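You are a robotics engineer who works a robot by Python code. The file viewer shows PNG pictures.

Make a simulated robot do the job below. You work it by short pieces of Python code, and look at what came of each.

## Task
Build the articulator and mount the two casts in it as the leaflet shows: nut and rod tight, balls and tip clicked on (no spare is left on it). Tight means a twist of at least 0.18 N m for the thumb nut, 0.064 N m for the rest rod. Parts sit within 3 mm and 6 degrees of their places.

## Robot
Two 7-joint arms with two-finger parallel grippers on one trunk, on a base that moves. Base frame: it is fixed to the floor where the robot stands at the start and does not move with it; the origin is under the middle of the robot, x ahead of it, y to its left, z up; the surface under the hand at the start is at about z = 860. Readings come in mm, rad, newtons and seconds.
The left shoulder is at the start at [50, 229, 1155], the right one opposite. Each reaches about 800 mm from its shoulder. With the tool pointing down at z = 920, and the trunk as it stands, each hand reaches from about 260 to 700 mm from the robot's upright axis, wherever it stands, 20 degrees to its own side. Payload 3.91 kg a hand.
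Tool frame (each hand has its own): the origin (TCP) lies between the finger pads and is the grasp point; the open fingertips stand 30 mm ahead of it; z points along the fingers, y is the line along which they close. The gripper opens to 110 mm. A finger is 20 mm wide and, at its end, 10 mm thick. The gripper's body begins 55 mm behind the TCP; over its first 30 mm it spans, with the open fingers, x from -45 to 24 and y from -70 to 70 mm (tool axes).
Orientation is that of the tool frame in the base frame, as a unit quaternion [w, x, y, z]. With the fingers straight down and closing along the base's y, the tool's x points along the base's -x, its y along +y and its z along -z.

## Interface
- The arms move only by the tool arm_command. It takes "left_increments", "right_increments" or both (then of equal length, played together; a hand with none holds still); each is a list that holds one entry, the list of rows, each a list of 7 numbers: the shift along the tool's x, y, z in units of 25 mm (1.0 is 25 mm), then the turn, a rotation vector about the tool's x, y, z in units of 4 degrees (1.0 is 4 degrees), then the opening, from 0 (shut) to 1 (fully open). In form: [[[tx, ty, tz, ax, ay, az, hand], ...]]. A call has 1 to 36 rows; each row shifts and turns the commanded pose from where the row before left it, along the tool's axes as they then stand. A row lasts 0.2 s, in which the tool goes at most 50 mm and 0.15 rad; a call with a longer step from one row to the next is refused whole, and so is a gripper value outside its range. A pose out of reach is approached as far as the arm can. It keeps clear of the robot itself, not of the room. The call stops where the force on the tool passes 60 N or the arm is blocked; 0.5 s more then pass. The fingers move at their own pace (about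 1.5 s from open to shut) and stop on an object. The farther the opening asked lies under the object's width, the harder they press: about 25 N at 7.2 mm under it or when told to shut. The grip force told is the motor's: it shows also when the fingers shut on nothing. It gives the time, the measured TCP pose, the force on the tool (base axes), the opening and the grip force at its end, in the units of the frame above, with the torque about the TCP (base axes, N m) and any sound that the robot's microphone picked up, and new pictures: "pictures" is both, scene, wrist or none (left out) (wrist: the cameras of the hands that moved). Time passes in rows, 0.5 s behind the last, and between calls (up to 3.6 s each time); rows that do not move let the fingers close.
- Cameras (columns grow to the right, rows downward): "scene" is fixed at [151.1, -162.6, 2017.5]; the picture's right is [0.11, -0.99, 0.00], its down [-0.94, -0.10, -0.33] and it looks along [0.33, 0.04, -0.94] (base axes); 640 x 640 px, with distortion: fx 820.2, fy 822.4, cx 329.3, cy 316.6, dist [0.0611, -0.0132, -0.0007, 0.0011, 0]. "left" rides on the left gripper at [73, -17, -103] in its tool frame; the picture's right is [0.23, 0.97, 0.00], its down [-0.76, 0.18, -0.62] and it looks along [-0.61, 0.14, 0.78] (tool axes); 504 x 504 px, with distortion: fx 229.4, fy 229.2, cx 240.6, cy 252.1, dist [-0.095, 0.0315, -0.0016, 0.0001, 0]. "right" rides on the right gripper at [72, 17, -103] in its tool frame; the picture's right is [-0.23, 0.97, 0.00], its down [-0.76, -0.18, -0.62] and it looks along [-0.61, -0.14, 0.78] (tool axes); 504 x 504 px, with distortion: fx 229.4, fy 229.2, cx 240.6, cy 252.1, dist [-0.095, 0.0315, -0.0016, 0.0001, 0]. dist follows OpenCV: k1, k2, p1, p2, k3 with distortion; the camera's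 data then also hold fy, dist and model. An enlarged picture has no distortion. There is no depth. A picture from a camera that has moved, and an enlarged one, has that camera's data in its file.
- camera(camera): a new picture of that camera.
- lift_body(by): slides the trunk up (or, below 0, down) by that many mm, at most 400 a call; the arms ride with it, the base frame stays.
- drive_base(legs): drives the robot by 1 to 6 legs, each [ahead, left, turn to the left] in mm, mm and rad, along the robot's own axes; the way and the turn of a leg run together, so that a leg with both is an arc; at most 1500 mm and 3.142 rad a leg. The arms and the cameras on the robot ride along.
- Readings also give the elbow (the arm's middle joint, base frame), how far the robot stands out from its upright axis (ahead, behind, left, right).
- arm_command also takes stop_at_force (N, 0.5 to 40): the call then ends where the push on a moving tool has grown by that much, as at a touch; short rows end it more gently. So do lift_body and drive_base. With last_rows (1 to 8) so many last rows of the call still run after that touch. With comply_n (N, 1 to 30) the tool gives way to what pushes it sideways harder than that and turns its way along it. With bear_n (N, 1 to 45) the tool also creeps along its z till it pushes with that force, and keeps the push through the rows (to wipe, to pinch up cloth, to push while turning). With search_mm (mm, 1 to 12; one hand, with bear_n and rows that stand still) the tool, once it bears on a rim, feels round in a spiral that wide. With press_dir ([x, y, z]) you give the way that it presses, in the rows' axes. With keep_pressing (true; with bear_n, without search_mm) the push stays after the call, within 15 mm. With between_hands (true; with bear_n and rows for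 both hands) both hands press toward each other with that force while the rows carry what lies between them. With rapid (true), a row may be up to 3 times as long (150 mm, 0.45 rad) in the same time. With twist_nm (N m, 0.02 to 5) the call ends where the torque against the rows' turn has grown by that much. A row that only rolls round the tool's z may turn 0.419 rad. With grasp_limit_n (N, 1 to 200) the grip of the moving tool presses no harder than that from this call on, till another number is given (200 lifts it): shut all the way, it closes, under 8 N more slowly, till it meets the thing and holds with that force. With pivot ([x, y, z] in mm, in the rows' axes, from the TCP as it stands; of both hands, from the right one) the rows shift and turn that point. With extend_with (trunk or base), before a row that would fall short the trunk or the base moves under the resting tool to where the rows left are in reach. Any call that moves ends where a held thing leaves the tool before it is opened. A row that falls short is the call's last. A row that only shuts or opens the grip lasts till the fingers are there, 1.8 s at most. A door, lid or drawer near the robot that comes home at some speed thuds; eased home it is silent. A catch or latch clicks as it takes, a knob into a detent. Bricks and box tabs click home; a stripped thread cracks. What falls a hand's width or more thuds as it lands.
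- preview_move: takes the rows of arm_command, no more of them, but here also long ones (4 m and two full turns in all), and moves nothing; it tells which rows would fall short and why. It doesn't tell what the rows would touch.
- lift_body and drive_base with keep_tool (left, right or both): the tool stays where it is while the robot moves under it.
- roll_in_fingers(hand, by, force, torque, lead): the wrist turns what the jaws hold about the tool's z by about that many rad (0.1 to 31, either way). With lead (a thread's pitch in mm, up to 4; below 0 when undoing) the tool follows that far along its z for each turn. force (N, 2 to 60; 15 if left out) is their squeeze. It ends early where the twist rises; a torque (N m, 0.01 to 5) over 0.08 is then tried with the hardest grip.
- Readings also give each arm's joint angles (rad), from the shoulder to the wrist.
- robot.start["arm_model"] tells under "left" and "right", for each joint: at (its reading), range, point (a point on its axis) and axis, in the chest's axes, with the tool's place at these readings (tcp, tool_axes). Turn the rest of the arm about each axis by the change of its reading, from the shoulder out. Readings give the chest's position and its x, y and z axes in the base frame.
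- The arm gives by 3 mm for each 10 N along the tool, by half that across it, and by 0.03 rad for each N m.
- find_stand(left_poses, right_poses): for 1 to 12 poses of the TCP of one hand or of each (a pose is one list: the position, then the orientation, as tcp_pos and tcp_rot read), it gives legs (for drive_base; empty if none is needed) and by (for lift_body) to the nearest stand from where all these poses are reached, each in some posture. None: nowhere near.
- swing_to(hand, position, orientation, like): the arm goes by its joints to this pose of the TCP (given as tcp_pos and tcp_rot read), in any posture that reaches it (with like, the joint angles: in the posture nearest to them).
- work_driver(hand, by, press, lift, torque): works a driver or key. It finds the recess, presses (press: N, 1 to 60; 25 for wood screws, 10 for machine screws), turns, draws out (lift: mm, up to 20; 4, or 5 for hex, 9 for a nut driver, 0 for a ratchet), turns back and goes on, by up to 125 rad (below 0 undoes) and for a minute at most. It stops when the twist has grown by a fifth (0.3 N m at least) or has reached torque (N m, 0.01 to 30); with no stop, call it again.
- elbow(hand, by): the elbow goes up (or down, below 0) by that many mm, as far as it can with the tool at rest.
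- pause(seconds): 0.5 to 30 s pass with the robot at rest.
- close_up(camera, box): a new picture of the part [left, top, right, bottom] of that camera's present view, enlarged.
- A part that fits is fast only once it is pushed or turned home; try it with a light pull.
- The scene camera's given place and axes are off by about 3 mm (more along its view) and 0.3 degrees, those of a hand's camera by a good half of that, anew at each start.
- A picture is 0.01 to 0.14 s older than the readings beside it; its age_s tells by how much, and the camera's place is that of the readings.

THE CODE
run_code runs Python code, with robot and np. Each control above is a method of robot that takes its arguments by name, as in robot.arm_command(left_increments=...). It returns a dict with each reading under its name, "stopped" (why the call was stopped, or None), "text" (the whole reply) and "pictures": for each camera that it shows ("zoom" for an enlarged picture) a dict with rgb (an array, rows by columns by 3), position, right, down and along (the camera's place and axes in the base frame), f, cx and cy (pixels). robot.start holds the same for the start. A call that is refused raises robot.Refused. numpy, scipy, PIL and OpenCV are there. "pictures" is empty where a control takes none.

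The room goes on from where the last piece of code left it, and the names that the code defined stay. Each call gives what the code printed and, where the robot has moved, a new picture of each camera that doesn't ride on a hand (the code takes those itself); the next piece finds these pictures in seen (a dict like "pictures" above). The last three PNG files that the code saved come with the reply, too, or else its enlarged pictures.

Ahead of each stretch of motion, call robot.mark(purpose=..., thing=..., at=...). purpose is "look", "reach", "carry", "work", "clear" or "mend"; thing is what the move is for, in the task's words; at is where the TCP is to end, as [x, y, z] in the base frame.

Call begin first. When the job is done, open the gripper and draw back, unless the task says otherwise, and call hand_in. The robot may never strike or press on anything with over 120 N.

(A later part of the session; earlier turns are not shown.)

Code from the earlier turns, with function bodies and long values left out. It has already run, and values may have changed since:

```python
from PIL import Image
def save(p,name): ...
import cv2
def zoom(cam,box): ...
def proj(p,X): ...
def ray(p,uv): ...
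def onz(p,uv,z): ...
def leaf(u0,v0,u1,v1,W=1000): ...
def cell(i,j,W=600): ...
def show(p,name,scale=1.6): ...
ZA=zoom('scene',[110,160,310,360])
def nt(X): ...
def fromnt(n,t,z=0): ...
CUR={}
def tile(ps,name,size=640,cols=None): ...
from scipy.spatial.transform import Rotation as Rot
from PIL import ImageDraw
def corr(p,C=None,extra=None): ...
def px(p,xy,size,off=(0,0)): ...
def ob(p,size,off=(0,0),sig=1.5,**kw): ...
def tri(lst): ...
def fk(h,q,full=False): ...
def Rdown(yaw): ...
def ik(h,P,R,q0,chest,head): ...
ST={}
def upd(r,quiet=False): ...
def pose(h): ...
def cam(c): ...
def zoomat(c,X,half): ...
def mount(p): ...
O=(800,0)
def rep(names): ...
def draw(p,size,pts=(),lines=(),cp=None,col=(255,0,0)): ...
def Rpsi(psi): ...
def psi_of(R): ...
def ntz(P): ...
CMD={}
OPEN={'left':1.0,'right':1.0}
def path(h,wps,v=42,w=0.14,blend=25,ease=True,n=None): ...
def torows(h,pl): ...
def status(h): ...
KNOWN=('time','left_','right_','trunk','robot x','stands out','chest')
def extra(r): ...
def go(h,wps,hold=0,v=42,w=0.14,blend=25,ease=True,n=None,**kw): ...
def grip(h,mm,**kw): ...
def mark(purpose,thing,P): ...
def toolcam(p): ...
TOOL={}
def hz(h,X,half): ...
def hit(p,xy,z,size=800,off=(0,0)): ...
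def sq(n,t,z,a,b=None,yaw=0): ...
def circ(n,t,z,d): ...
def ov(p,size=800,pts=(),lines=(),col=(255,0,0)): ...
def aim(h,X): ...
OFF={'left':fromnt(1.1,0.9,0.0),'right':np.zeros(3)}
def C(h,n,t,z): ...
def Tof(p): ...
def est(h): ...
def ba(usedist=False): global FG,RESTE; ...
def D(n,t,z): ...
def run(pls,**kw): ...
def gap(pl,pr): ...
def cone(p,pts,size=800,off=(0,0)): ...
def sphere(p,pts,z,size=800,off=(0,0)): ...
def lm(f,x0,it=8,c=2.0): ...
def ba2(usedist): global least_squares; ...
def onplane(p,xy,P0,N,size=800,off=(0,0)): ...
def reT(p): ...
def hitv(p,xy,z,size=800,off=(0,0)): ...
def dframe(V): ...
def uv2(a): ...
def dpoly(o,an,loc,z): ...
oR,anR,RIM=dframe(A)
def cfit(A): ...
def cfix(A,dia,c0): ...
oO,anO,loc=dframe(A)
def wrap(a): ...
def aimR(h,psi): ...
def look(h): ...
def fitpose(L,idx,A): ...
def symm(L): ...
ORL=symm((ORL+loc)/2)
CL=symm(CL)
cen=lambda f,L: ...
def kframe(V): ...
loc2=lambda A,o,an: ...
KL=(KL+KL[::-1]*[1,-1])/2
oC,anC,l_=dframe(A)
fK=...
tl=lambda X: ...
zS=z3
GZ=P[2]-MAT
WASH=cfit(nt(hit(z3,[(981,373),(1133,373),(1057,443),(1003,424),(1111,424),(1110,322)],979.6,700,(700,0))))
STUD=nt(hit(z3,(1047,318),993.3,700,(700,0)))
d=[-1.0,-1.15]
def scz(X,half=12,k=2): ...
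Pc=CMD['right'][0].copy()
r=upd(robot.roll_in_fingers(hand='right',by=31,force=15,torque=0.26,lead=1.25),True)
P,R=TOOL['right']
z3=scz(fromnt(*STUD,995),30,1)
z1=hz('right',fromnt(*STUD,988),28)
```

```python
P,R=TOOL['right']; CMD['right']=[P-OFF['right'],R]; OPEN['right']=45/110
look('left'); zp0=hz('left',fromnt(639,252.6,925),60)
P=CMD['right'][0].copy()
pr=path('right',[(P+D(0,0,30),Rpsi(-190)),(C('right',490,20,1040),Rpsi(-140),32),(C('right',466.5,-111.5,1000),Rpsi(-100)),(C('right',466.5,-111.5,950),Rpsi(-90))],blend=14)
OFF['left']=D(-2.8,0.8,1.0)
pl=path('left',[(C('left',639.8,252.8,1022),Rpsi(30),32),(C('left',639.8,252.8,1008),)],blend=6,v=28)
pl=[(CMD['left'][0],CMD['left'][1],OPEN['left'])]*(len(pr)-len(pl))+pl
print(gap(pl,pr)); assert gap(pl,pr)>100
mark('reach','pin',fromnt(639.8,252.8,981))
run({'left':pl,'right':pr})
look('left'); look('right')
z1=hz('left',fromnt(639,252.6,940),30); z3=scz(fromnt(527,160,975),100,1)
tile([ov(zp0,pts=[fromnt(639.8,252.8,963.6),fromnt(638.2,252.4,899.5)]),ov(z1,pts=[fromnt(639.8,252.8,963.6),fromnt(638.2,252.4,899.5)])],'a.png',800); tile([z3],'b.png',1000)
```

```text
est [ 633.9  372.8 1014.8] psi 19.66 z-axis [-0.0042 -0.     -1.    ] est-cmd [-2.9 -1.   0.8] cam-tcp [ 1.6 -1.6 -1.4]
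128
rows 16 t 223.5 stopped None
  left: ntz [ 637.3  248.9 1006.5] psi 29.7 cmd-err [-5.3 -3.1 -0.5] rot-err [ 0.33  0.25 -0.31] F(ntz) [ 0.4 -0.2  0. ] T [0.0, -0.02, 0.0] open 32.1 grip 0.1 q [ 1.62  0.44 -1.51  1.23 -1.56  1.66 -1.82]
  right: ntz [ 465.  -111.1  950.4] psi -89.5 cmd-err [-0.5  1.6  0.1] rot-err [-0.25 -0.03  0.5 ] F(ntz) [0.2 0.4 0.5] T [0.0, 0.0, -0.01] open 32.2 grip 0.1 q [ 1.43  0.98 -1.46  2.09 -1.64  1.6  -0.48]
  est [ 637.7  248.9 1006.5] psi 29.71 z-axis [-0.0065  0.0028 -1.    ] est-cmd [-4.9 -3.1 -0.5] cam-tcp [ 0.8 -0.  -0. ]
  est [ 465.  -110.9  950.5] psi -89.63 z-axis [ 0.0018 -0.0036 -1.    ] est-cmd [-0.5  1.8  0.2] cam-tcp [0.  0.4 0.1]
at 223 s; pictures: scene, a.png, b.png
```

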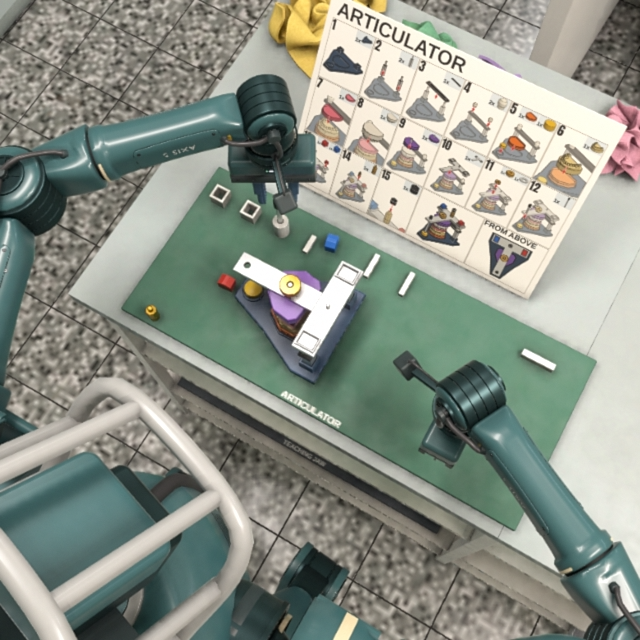

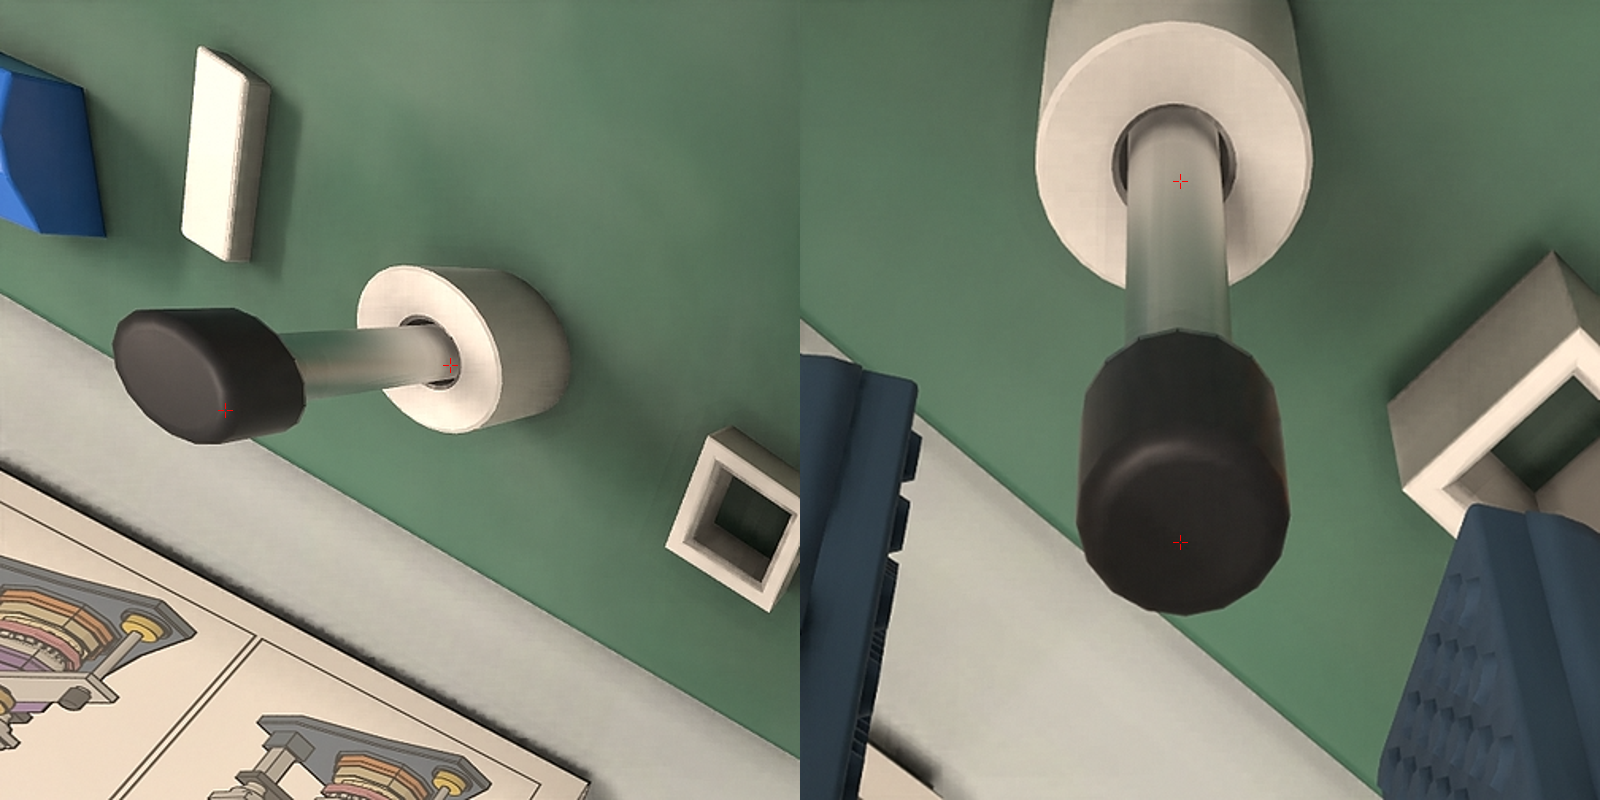

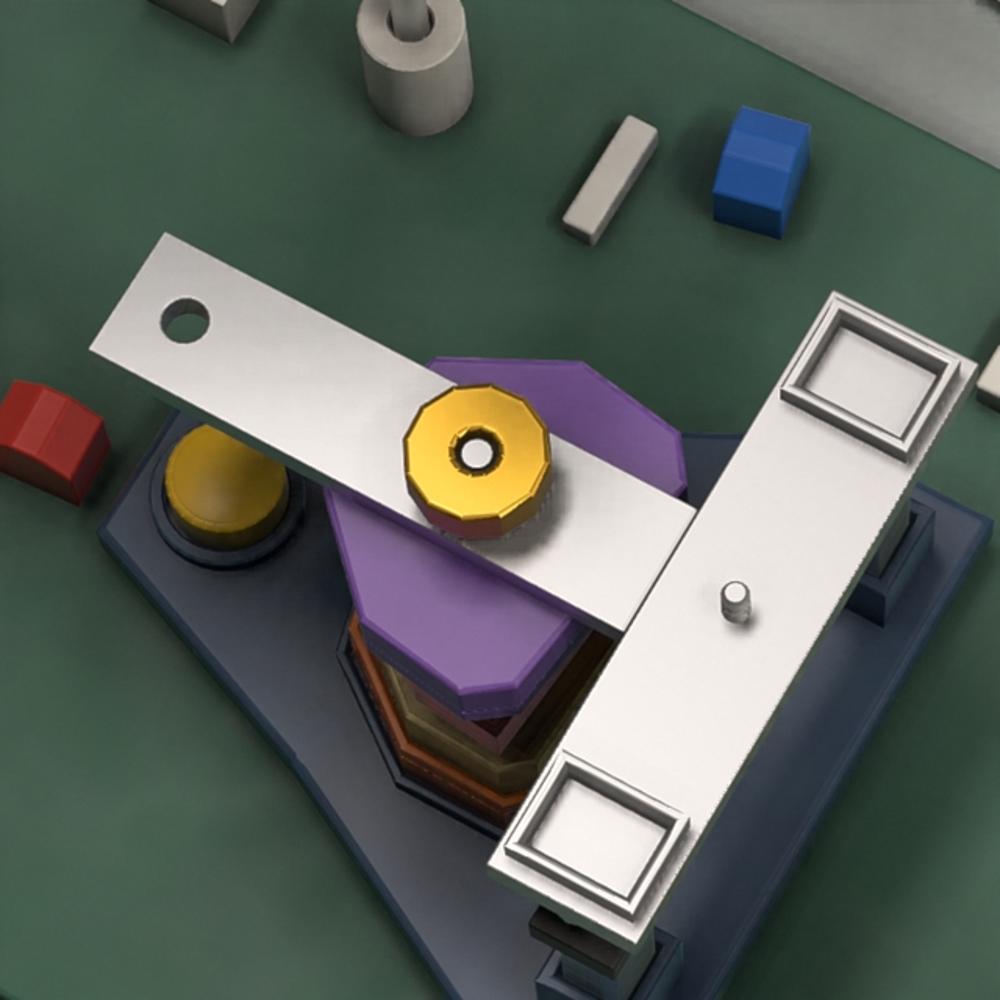

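```python
print(ST['robot x, y, heading'],ST['chest position'])
def ang(A): d=A[1]-A[0]; return round(float(np.degrees(np.arctan2(d[1],d[0]))),1)
print('base now',nt(hit(z3,[(98,535),(993,524)],882,1000)).round(1).ravel(),'before',nt(hit(zS,[(118,527),(968,521)],882,1000)).round(1).ravel())
print('front hole',nt(hit(z3,(185,320),978.3,1000)).round(1),'nut',nt(hit(z3,(477,454),993.3,1000)).round(1),'small stud',nt(hit(z3,(735,594),987.3,1000)).round(1))
print('purple',fitpose(ORL,[8,7,6,4,3,2],nt(hit(z3,[(435,357),(583,363),(681,432),(518,688),(459,694),(359,609)],969.3,1000))))
print('purple before',fitpose(ORL,[7,6,4,3,2],nt(hit(zS,[(556,357),(662,410),(549,676),(494,686),(385,627)],969.3,1000))))
za=scz(fromnt(503,150,925),22,1); 
L=[dpoly(oR,anR,RIM,886.7),dpoly(oO,anO,ORL,899.2),dpoly(oC,anC,CL,911),dpoly(fK[0],fK[1],KL,922)]
tile([za,ov(za,900,lines=L)],'a.png',900)
def tri3(lst):
    A=np.zeros((3,3)); B=np.zeros(3)
    for p,xy,size,off in lst:
        q=toolcam(p) if 'T' in p else corr(p); d=ray(q,px(p,xy,size,off))[0]; M=np.eye(3)-np.outer(d,d); A+=M; B+=M@q['position']
    return np.linalg.solve(A,B)
print('pin top',ntz(tri3([(zp0,(167,375),800,(0,0)),(z1,(1183,527),800,O)])).round(1),'holder',ntz(tri3([(zp0,(428,350),800,(0,0)),(z1,(1174,160),800,O)])).round(1),'with scene',ntz(tri3([(zp0,(167,375),800,(0,0)),(z1,(1183,527),800,O),(ZA,(1072,260),1280,(0,0))])).round(1),ntz(tri3([(zp0,(428,350),800,(0,0)),(z1,(1174,160),800,O),(ZA,(1089,392),1280,(0,0))])).round(1))
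```

```text
[114.3, 73.9, -0.418] [113.7, 71.1, 1156.3]
base now [505.7 254.6 603.4  85.5] before [507.1 255.2 603.7  85.8]
front hole [528.5 234.6] nut [527.6 164.5] small stud [528.8 106.6]
purple (array([523.01203868, 134.39479164]), np.float64(80.92109697832903), array([ 0.7, -0.4,  0.6,  0.3, -0.2, -0. ,  0.2,  0.7,  0.3,  0.3, -1.5, -1. ]))
purple before (array([527.55538742, 133.40338165]), np.float64(90.05198481551567), array([ 0.1, -0.2, -0.4,  0. ,  0.6,  1. ,  0. ,  0.1, -0.2, -0.9]))
pin top [636.6 249.7 970. ] holder [636.7 249.9 902.9] with scene [636.6 250.1 970.6] [636.4 250.3 904.2]
at 223 s; pictures: a.png
```

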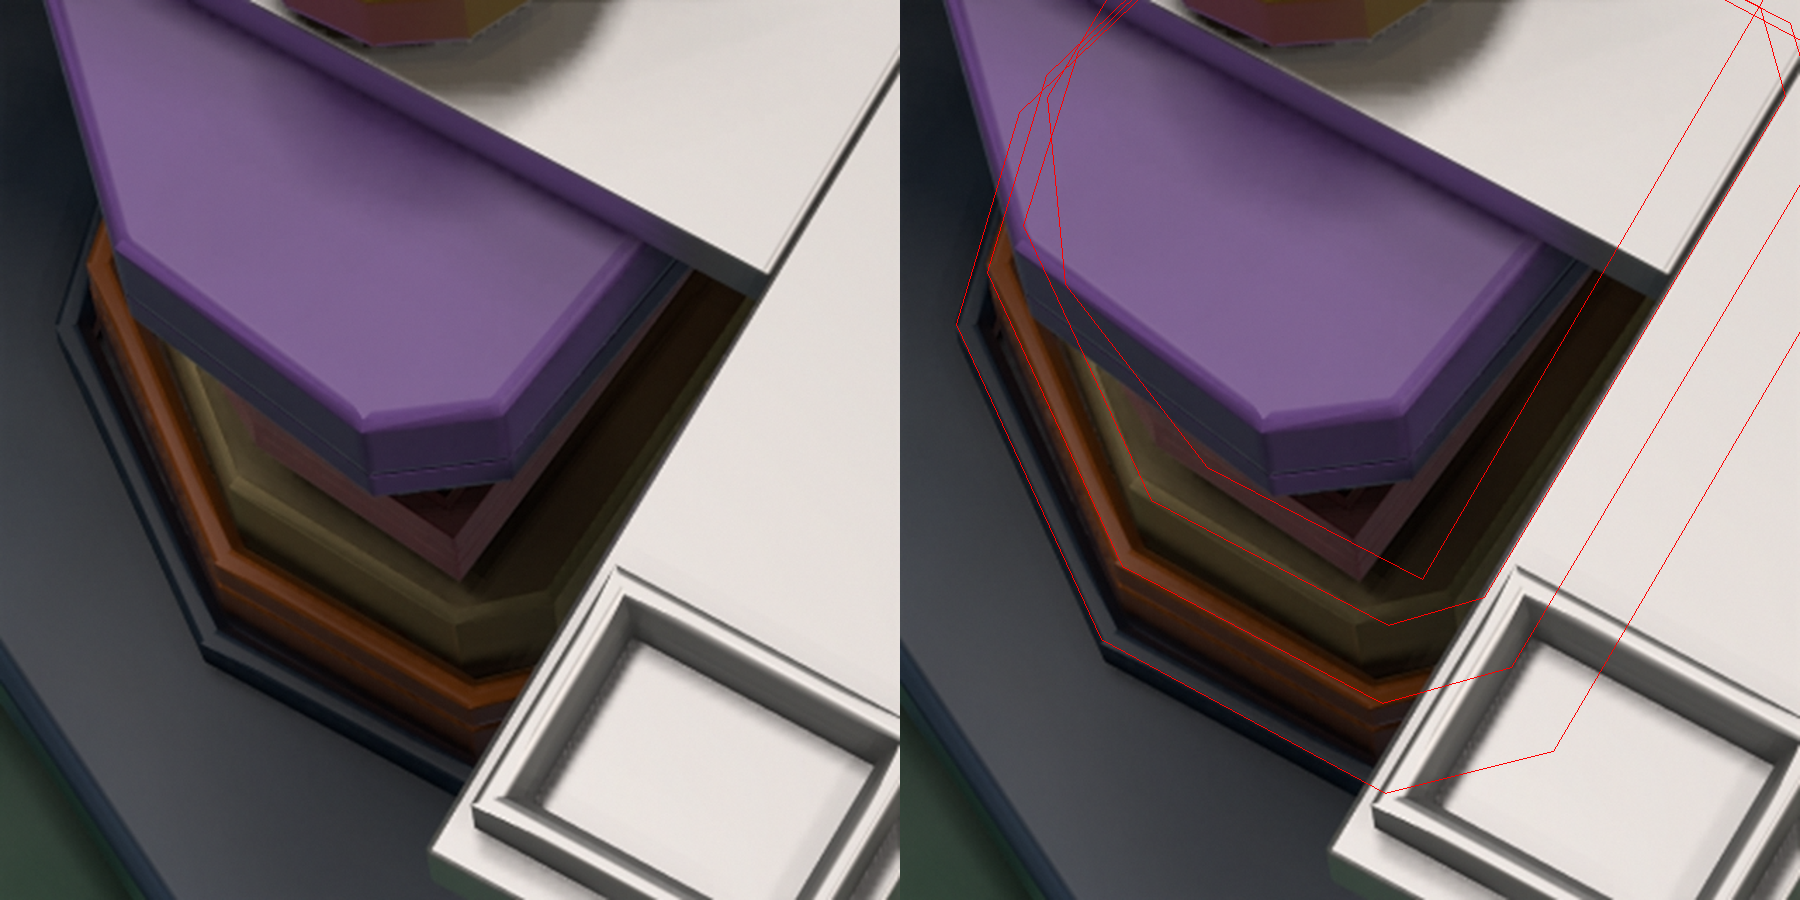

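```python
OFF['left']=D(-3.8,-1.2,0.3)
STUD=np.array([527.6,164.5]); an=80.9; G=STUD-6.7*uv2(an)
P=CMD['left'][0].copy()
mark('mend','upper plate',fromnt(*G,987.5))
go('left',[(P+D(-20,-15,30),Rpsi(45),92),(C('left',*G,1040),Rpsi(an)),(C('left',*G,1022),)],blend=12)
look('left'); P,R=TOOL['left']
z1=hz('left',fromnt(527,155,965),55)
oP=STUD-30.7*uv2(an)
tile([ov(z1,1000,lines=[dpoly(oP,an,ORL,969),dpoly(oR,anR,RIM,886.7),dpoly(oC,anC,CL,911)])],'a.png',1000)
```

```text
rows 9 t 225.8 stopped None
  left: ntz [ 525.4  159.3 1023.3] psi 80.5 cmd-err [-4.9  0.3  1.6] rot-err [ 0.26  0.01 -0.43] F(ntz) [ 0.2 -0.  -0.5] T [0.01, -0.02, 0.02] open 92.4 grip 0.0 q [ 1.66  0.4  -1.51  1.66 -1.48  1.66 -0.46]
  est [ 526.1  158.8 1022.5] psi 80.48 z-axis [-0.0015  0.0031 -1.    ] est-cmd [-4.3 -0.2  0.8] cam-tcp [ 1.2 -1.  -1.6]
at 226 s; pictures: scene, a.png
```

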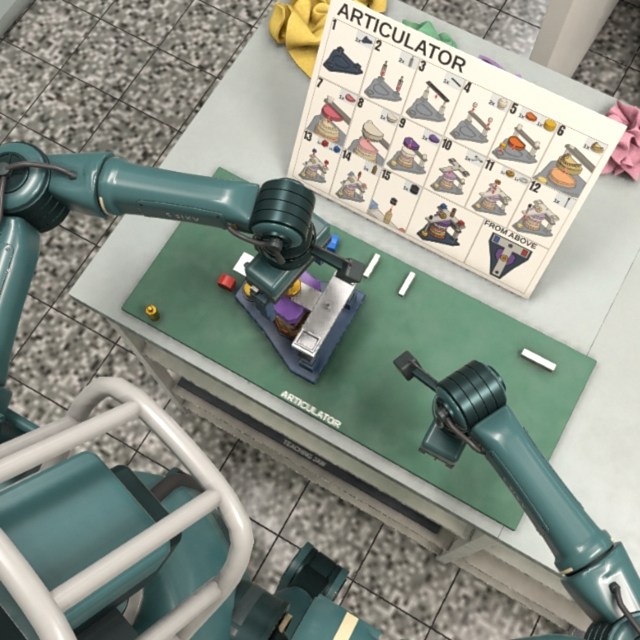

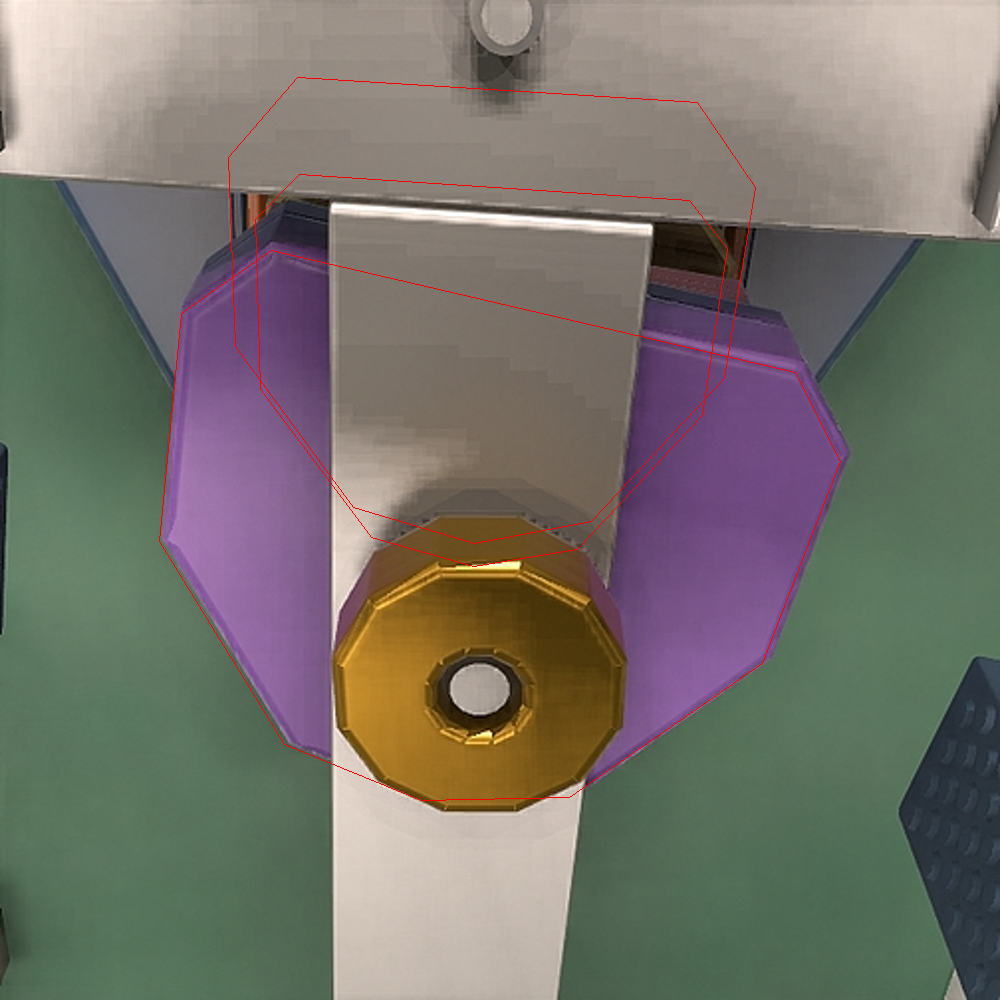

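```python
f=fitpose(ORL,[5,6,7,8,2,3,4],nt(hit(z1,[(272,240),(181,307),(161,538),(285,742),(770,658),(850,455),(801,362)],969.3,1000))); print(f)
def nutang(p,pts,z,size=800,off=(0,0)):
    V=nt(hit(p,pts,z,size,off)); c_,_=cfit(V); vv=V-c_; return c_.round(1),round(np.degrees(np.angle(np.exp(12j*np.arctan2(vv[:,1],vv[:,0])).mean())/12),1)
cn,an0=nutang(z1,[(441,562),(521,562),(593,600),(627,661),(622,728),(582,782),(518,812),(442,812),(380,783),(340,728),(333,661),(369,598)],994,1000); print(cn,an0,'nut rel. plate',an0-f[1]+90)
G=aim('left',fromnt(*(f[0]+24*uv2(f[1])),988))
go('left',[(G,aimR('left',f[1]+0.2),84)],v=14)
grip('left',0)
Pc,Rc=CMD['left']; piv=Pc+Rc@[-6.7,0,0]
pl=[]
for a_ in np.linspace(0,11.5,9)[1:]:
    Rz=Rot.from_euler('z',a_,degrees=True).as_matrix(); pl.append((piv+Rz@(Pc-piv),Rz@Rc,0))
pl+= [pl[-1]]*2
r=run({'left':pl},twist_nm=0.3)
look('left'); P,R=TOOL['left']
z1=hz('left',fromnt(527,155,965),55); za=scz(fromnt(503,150,925),22,1)
tile([z1,ov(za,800,lines=L)],'a.png',800)
```

```text
(array([522.48087143, 133.30558813]), np.float64(81.13757982823128), array([-0.1,  0.3, -0.2, -0. , -0.1, -0.2, -0.4, -0.3,  0.3,  0. ,  0.5, -0.1,  0.1,  0.2]))
[526.9 164.2] -11.5 nut rel. plate -2.6375798282312815
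rows 5 t 227.1 stopped None
  left: ntz [524.8 156.9 988.2] psi 81.6 cmd-err [-5.7 -0.4  1. ] rot-err [ 0.21 -0.14 -0.21] F(ntz) [-0.3 -0.3  0. ] T [0.02, 0.0, 0.0] open 84.2 grip 0.1 q [ 1.6   0.4  -1.54  1.67 -1.54  1.61 -0.44]
rows 1 t 228.2 stopped None
  >> left_mean force: [0.11, 0.1, 0.26]
  left: ntz [524.9 156.8 988.2] psi 81.6 cmd-err [-5.6 -0.5  1. ] rot-err [ 0.16 -0.04 -0.21] F(ntz) [-0.7 -0.2  0. ] T [-0.02, 0.0, -0.02] open 70.5 grip 25.3 q [ 1.6   0.4  -1.54  1.67 -1.54  1.61 -0.44]
rows 10 t 229.4 stopped stopped in row 4 (left hand): the torque grew by the amount asked; the commanded pose is now the measured one
  >> heard: pop, pop
  left: ntz [524.6 156.7 988.5] psi 83.8 cmd-err [-6.  -0.6  1.3] rot-err [-0.04  0.51 -0.88] F(ntz) [0.3 0.7 1. ] T [-0.02, 0.16, -0.03] open 70.5 grip 24.2 q [ 1.6   0.4  -1.54  1.67 -1.53  1.61 -0.4 ]
  est [525.4 156.8 988.5] psi 83.76 z-axis [-0.0083 -0.0031 -1.    ] est-cmd [-5.2 -0.5  1.3] cam-tcp [ 1.5  0.1 -0.1]
at 229 s; pictures: scene, a.png
```

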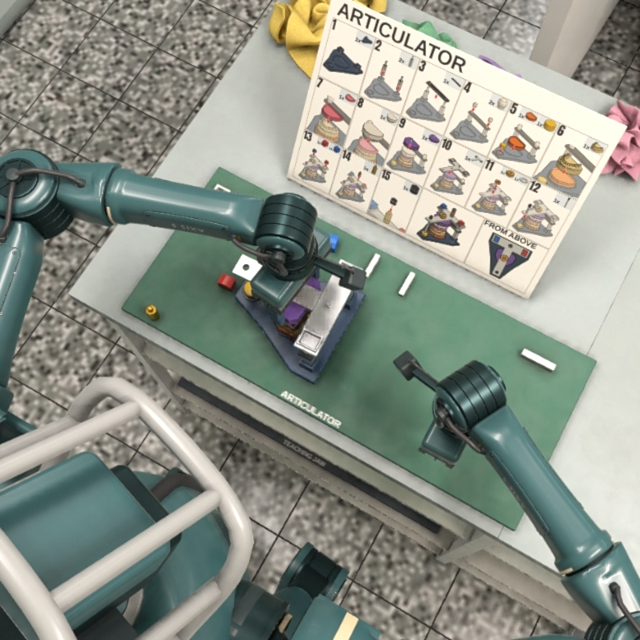

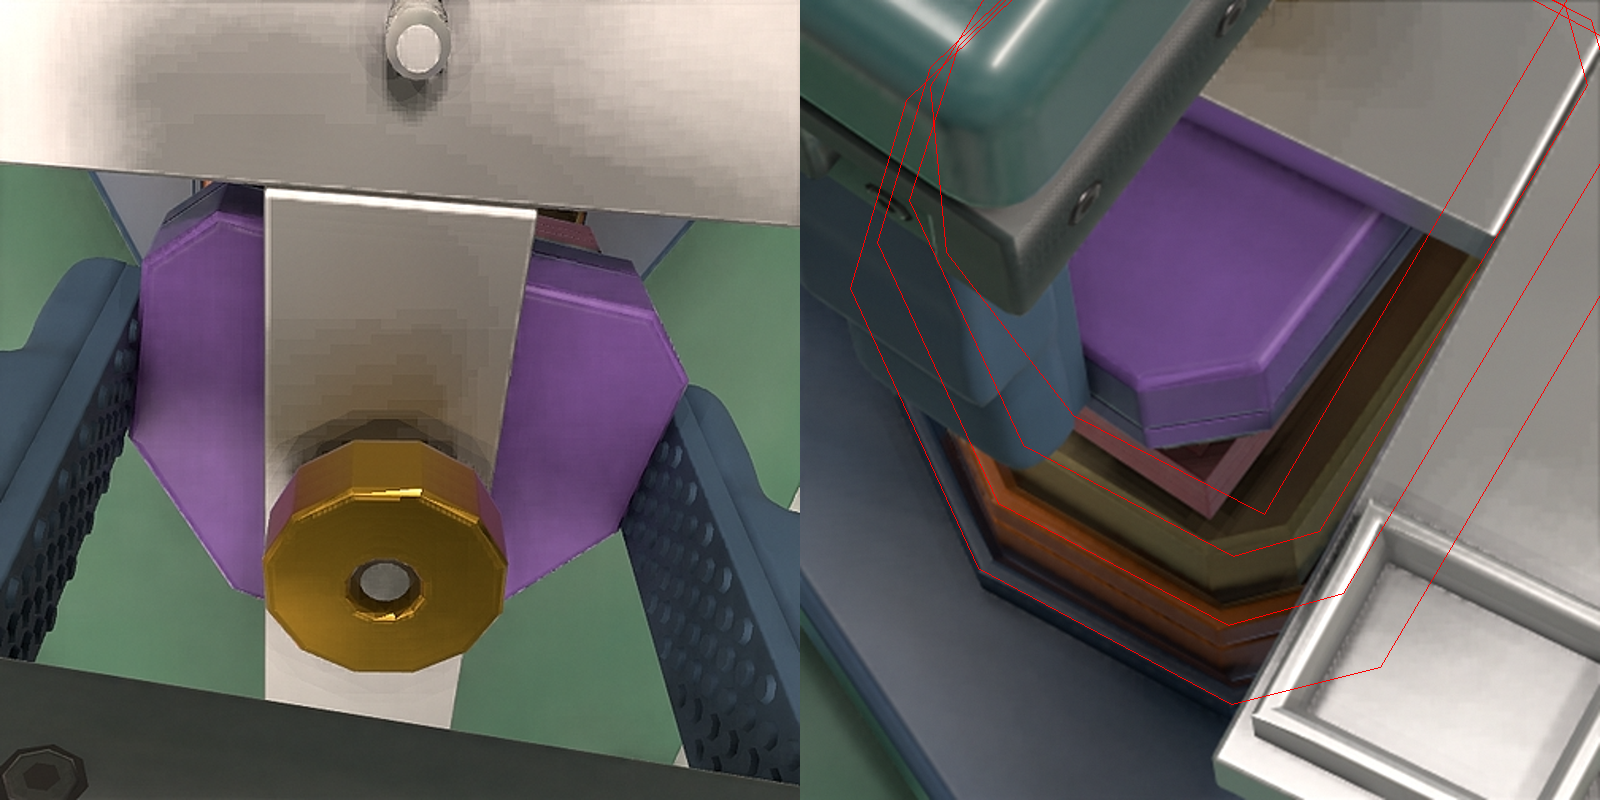

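```python
f=fitpose(ORL,[5,6,7,8,2,3,4],nt(hit(z1,[(217,210),(142,264),(133,436),(234,588),(621,529),(688,380),(657,308)],969.3))); print('plate',f[:2])
cn,an1=nutang(z1,[(351,487),(422,489),(484,519),(508,570),(504,616),(470,655),(415,672),(353,670),(299,645),(266,600),(264,559),(293,515)],994); print('nut',cn,an1,'rel. plate',an1-f[1]+90)
print('stem edges',ang(nt(hit(z1,[(265,188),(266,698)],978.3))),ang(nt(hit(z1,[(536,210),(451,729)],978.3))),'cross edge',ang(nt(hit(z1,[(799,224),(1,161)],978.3))),'small stud',nt(hit(z1,(418,48),987.3)).round(1))
zb=scz(fromnt(468,105,950),14,1.5); zc=hz('left',fromnt(580,112,960),45); zd=hz('left',fromnt(472,112,960),45)
tile([zb,zc,zd],'a.png',600)
print(r['text'].split('\n')[-3:])
```

```text
plate (array([522.56093403, 133.23089339]), np.float64(83.8619056483514))
nut [525.8 165. ] -10.7 rel. plate -4.561905648351399
stem edges 92.4 92.5 cross edge 2.3 small stud [529.9 105.8]
['chest axes: [[0.9145, -0.4045, 0.0], [0.4045, 0.9145, 0.0], [0.0, 0.0, 1.0]]', 'heard: pop, pop', 'stopped in row 4 (left hand): the torque grew by the amount asked; the commanded pose is now the measured one']
at 229 s; pictures: a.png
```

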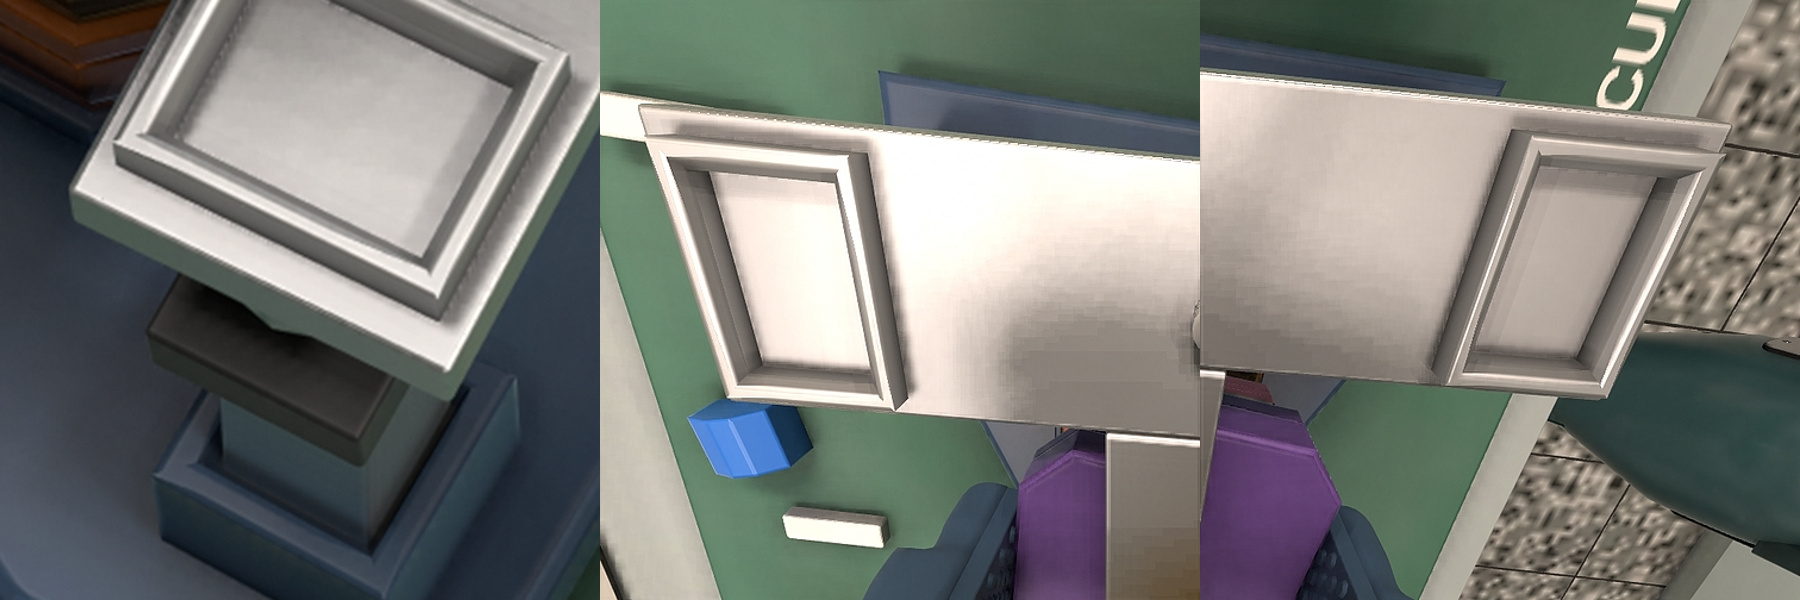

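```python
P,R=TOOL['left']; OFF['left']=np.zeros(3); CMD['left']=[P.copy(),R.copy()]
mark('mend','thumb nut',fromnt(*cn,1013.5))
grip('left',82)
go('left',[(P+D(0.3,4,22),Rpsi(88),82),(fromnt(cn[0],cn[1]-0.3,1013.7),Rpsi(94.3),44)],v=14,blend=4,hold=2)
look('left'); P,R=TOOL['left']
z1=hz('left',fromnt(527,160,980),48); tile([ov(z1,lines=[circ(*nt(P+R@[0,0,20]),993.6,30)])],'a.png',800)
```

```text
rows 1 t 229.9 stopped None
  >> left_mean force: [0.35, -0.04, 0.32]
  left: ntz [524.5 156.5 988.5] psi 83.8 cmd-err [-0.9 -0.2  0. ] rot-err [ 0.07 -0.45 -0.01] F(ntz) [-0.2  0.1  0.9] T [0.04, 0.0, 0.01] open 82.4 grip 0.1 q [ 1.6   0.4  -1.54  1.67 -1.54  1.61 -0.39]
rows 6 t 231.2 stopped None
  >> left_mean force: [-0.18, 0.05, 0.27]
  left: ntz [ 526.8  164.6 1012.9] psi 94.5 cmd-err [ 1.  -0.1 -0.8] rot-err [ 0.08 -0.51  0.24] F(ntz) [ 0.2  0.4 -0.2] T [0.01, -0.02, 0.03] open 44.4 grip 0.1 q [ 1.64  0.42 -1.52  1.68 -1.5   1.65 -0.22]
  est [ 527.   163.9 1012.3] psi 94.48 z-axis [ 0.006   0.0047 -1.    ] est-cmd [ 1.2 -0.8 -1.4] cam-tcp [ 0.2 -1.4 -1.1]
at 231 s; pictures: scene, a.png
```

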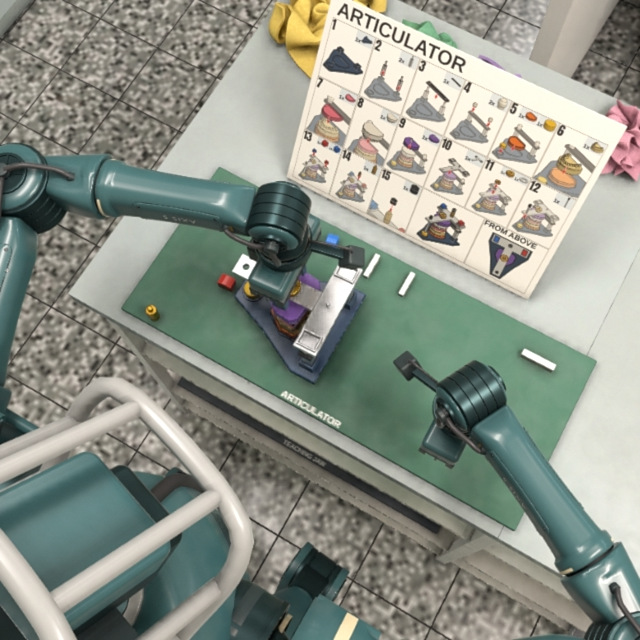

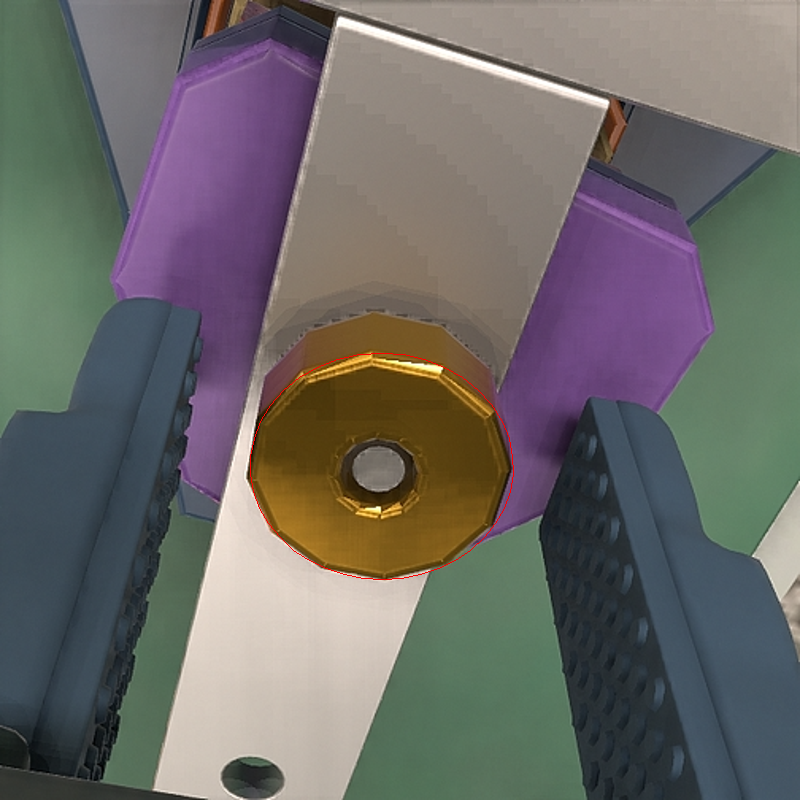

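```python
grip('left',0)
def turn(h,deg,n,hold=2,dz=0,**kw):
    Pc,Rc=CMD[h]; pl=[(Pc+np.array([0,0,dz*s_]),Rot.from_euler('z',deg*s_,degrees=True).as_matrix()@Rc,OPEN[h]) for s_ in np.linspace(0,1,n+1)[1:]]
    r=run({h:pl+[pl[-1]]*hold},**kw)
    if r['stopped'] and 'measured one' in r['stopped']: P,R=pose(h); CMD[h]=[P-OFF[h],R]
    return r
def rect(p,z,c,half,size=800,lines=()):
    "top view of plane z: +t to the left, +n up"
    q=toolcam(p) if 'T' in p else corr(p); s=size/(2*half)
    cs=np.float32([[0,0],[size,0],[size,size],[0,size]]); X=[fromnt(c[0]+half-v/s,c[1]+half-u/s,z) for u,v in cs]
    M=cv2.getPerspectiveTransform(np.float32(proj(q,X)),cs); im=Image.fromarray(cv2.warpPerspective(p['rgb'],M,(size,size),flags=cv2.INTER_CUBIC)); d=ImageDraw.Draw(im)
    for L_ in lines:
        A=nt(L_); d.line([((c[1]+half-t)*s,(c[0]+half-n)*s) for n,t in A],fill=(255,0,0))
    return np.array(im)
def stackview(h):
    look(h); z=hz(h,fromnt(527,160,975),58); c_=np.array([527.3,164.3])
    a_=rect(z,969.3,c_,50,800,[dpoly(c_-30.7*uv2(90.2),90.2,ORL,0)]); b_=scz(fromnt(503,150,925),22,1)
    tile([a_,ov(b_,800,lines=L)],'a.png',800); return z
r=turn('left',20,10,twist_nm=0.5)
z1=stackview('left')
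```

```text
rows 1 t 232.0 stopped None
  >> left_mean force: [0.3, -0.09, 0.21]
  left: ntz [ 527.   164.8 1012.7] psi 94.4 cmd-err [ 1.2  0.1 -1. ] rot-err [ 0.08 -0.51  0.14] F(ntz) [0.3 1.  0.7] T [-0.01, 0.01, -0.01] open 29.2 grip 25.1 q [ 1.64  0.42 -1.52  1.68 -1.5   1.65 -0.22]
rows 12 t 234.9 stopped None
  >> left_mean force: [-0.94, 0.59, 0.74]
  left: ntz [ 526.8  164.8 1012.7] psi 114.1 cmd-err [ 1.   0.1 -1. ] rot-err [ 0.16 -0.16 -0.15] F(ntz) [ 0.5 -0.8  0.1] T [-0.02, 0.1, -0.02] open 27.7 grip 24.7 q [ 1.64  0.42 -1.52  1.68 -1.5   1.65  0.12]
  est [ 526.6  164.4 1012.7] psi 114.23 z-axis [ 0.0005  0.0035 -1.    ] est-cmd [ 0.8 -0.3 -1. ] cam-tcp [-0.3 -0.8 -0. ]
at 235 s; pictures: scene, a.png
```

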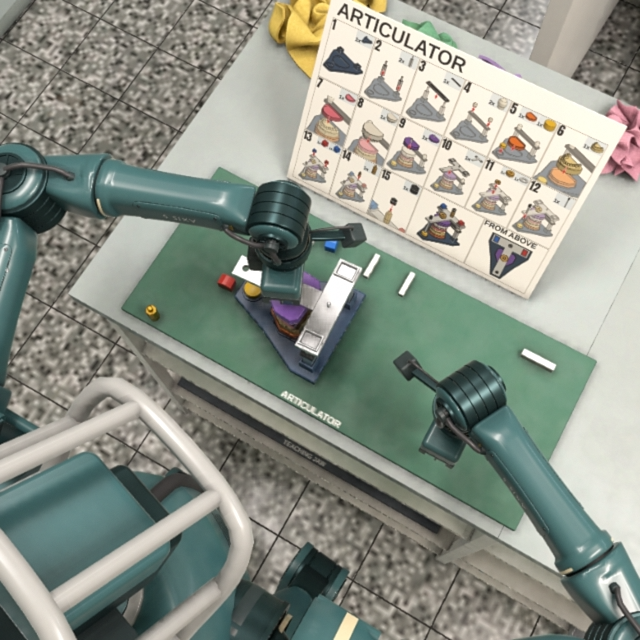

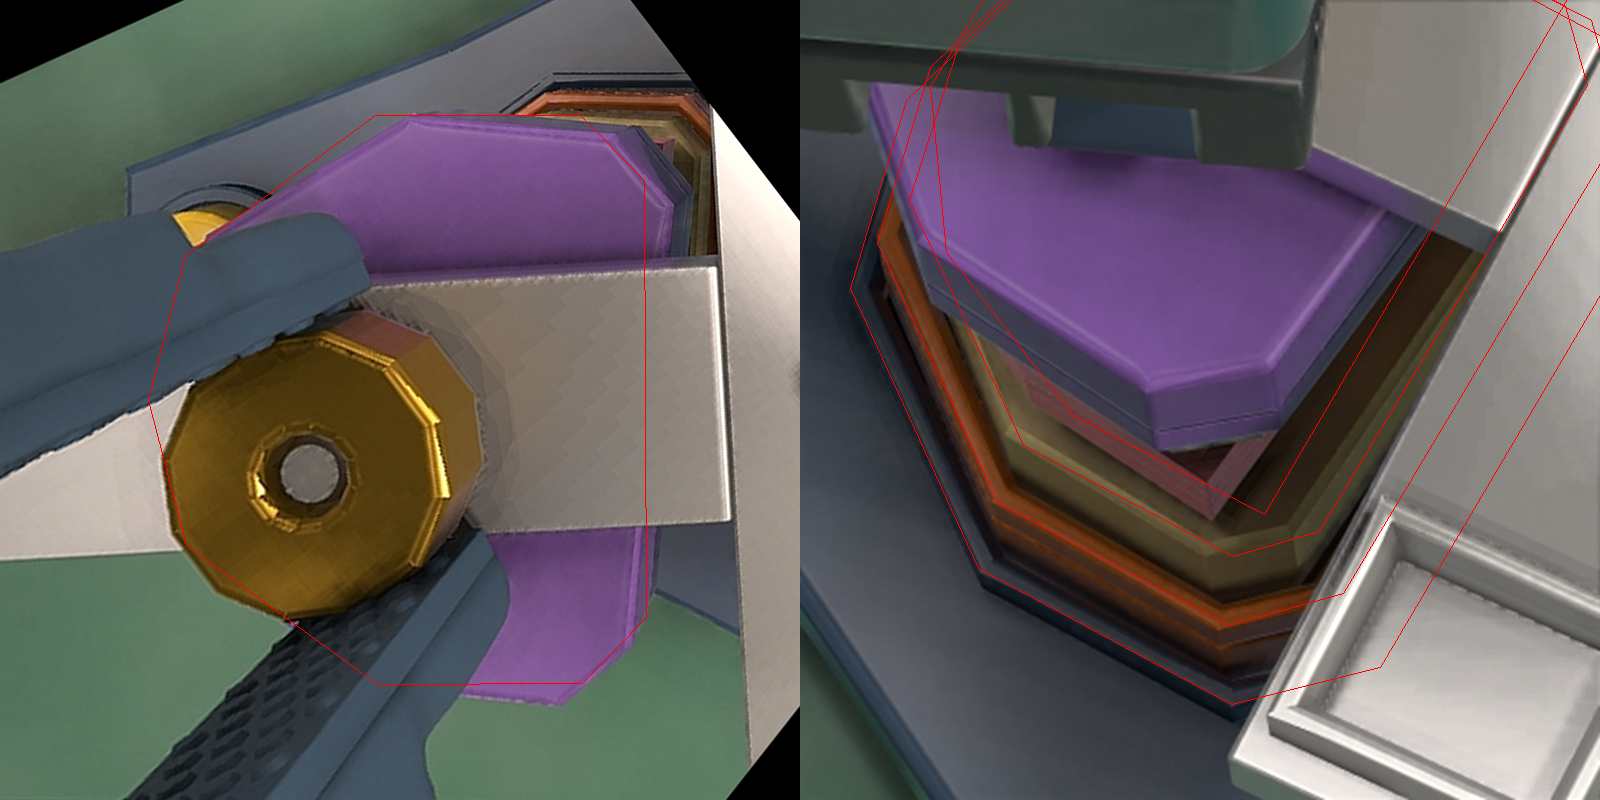

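```python
P,R=TOOL['left']; z1=hz('left',P+R@[0,0,20],26)
tile([z1,rect(z1,993.6,nt(P),22,700)],'a.png',700); print(ST['left_torque'],ST['left_ft_force'],ST['left_opening'],ST['left_grasp_force'])
```

```text
[-0.02, 0.1, -0.02] [0.1, -0.9, 0.1] 27.7 24.7
at 235 s; pictures: a.png
```

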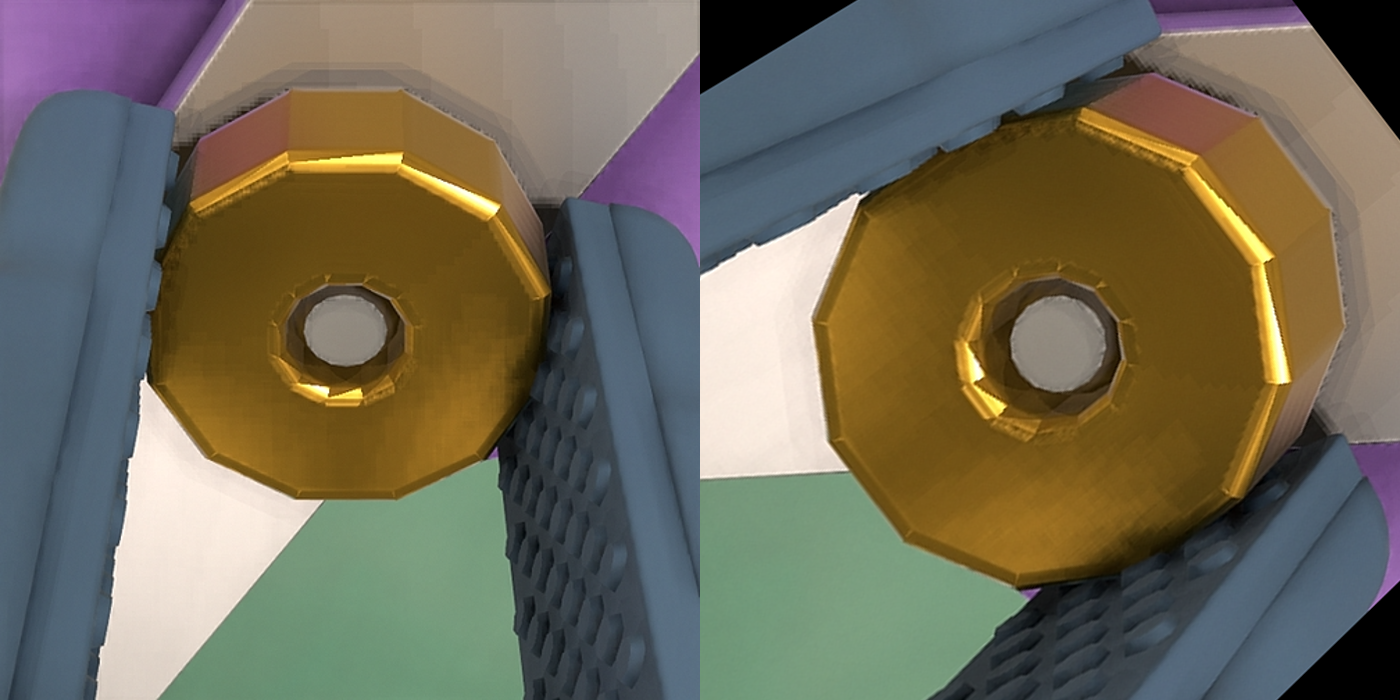

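```python
def nutnow(h):
    look(h); P,R=TOOL[h]; z=hz(h,P+R@[0,0,20],26); im=rect(z,993.6,nt(P),22,600)
    hsv=cv2.cvtColor(im,cv2.COLOR_RGB2HSV); m=((hsv[...,0]>12)&(hsv[...,0]<32)&(hsv[...,1]>140)).astype(np.uint8)
    return z,im
r=turn('left',14,10,hold=0,twist_nm=0.2)
z1,im=nutnow('left'); tile([z1,im],'a.png',600)
```

```text
rows 10 t 236.4 stopped stopped in row 6 (left hand): the torque grew by the amount asked; the commanded pose is now the measured one
  left: ntz [ 526.9  165.1 1012.7] psi 119.3 cmd-err [ 1.1  0.4 -1. ] rot-err [ 0.16  0.01 -3.36] F(ntz) [ 0.1  0.6 -0.3] T [0.08, 0.01, -0.03] open 27.4 grip 25.0 q [ 1.64  0.42 -1.52  1.68 -1.5   1.65  0.21]
  est [ 526.3  164.4 1012.4] psi 119.36 z-axis [-0.0016  0.0023 -1.    ] est-cmd [-0.6 -0.7 -0.3] cam-tcp [-1.1 -1.3 -0.6]
at 236 s; pictures: scene, a.png
```

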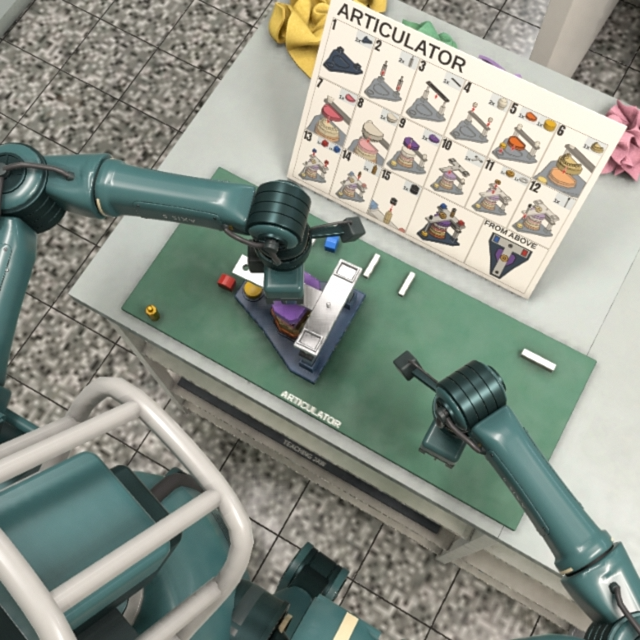

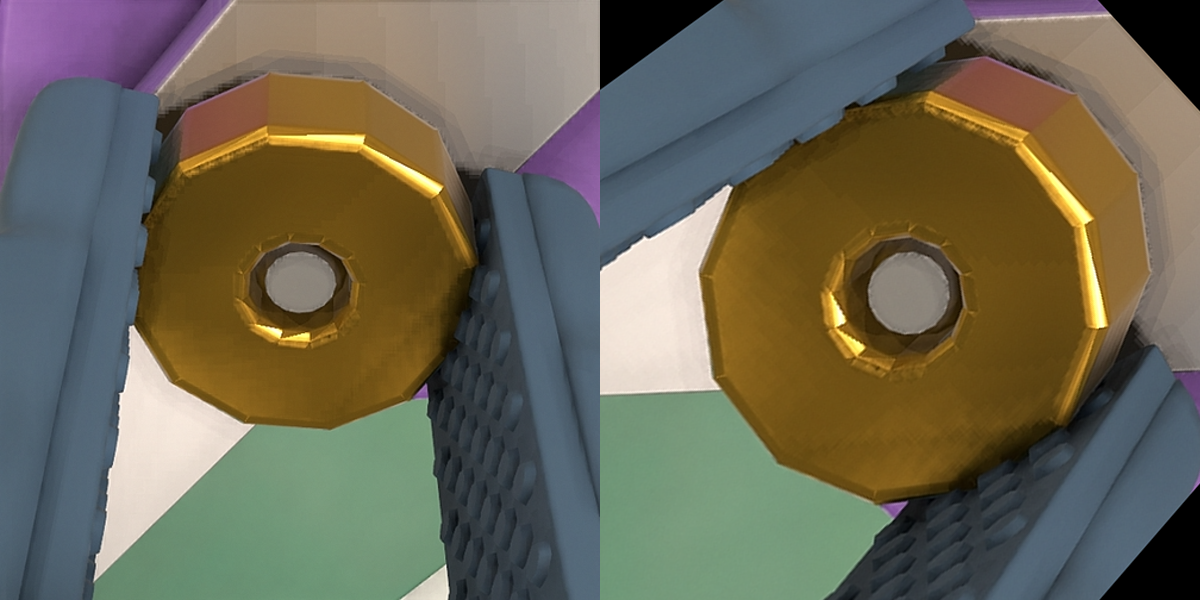

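```python
status('left'); status('right')
look('left'); 
s=cam('scene')
z1=scz(fromnt(527,160,950),80,1)
tile([CUR['left'],z1],'a.png',800)
print(CUR['left'].keys())
Image.fromarray(s['rgb']).resize((1000,1000)).save('b.png')
```

```text
left: ntz [ 526.9  165.1 1012.7] psi 119.3 cmd-err [0. 0. 0.] rot-err [0. 0. 0.] F(ntz) [ 0.1  0.6 -0.3] T [0.08, 0.01, -0.03] open 27.4 grip 25.0 q [ 1.64  0.42 -1.52  1.68 -1.5   1.65  0.21]
  right: ntz [ 466.3 -110.6  951.8] psi -89.8 cmd-err [0.8 2.1 1.5] rot-err [-0.25 -0.03  0.24] F(ntz) [-0.6  0.6 -1.4] T [-0.01, 0.0, 0.0] open 32.2 grip 0.1 q [ 1.43  0.99 -1.47  2.09 -1.65  1.6  -0.48]
  est [ 526.3  164.4 1012.4] psi 119.36 z-axis [-0.0016  0.0023 -1.    ] est-cmd [-0.6 -0.7 -0.3] cam-tcp [-1.1 -1.3 -0.6]
dict_keys(['position', 'right', 'down', 'along', 'f', 'cx', 'cy', 'fy', 'dist', 'model', 'age_s', 'rgb', 'cam', 'rest', 'tool'])
at 236 s; pictures: a.png, b.png
```

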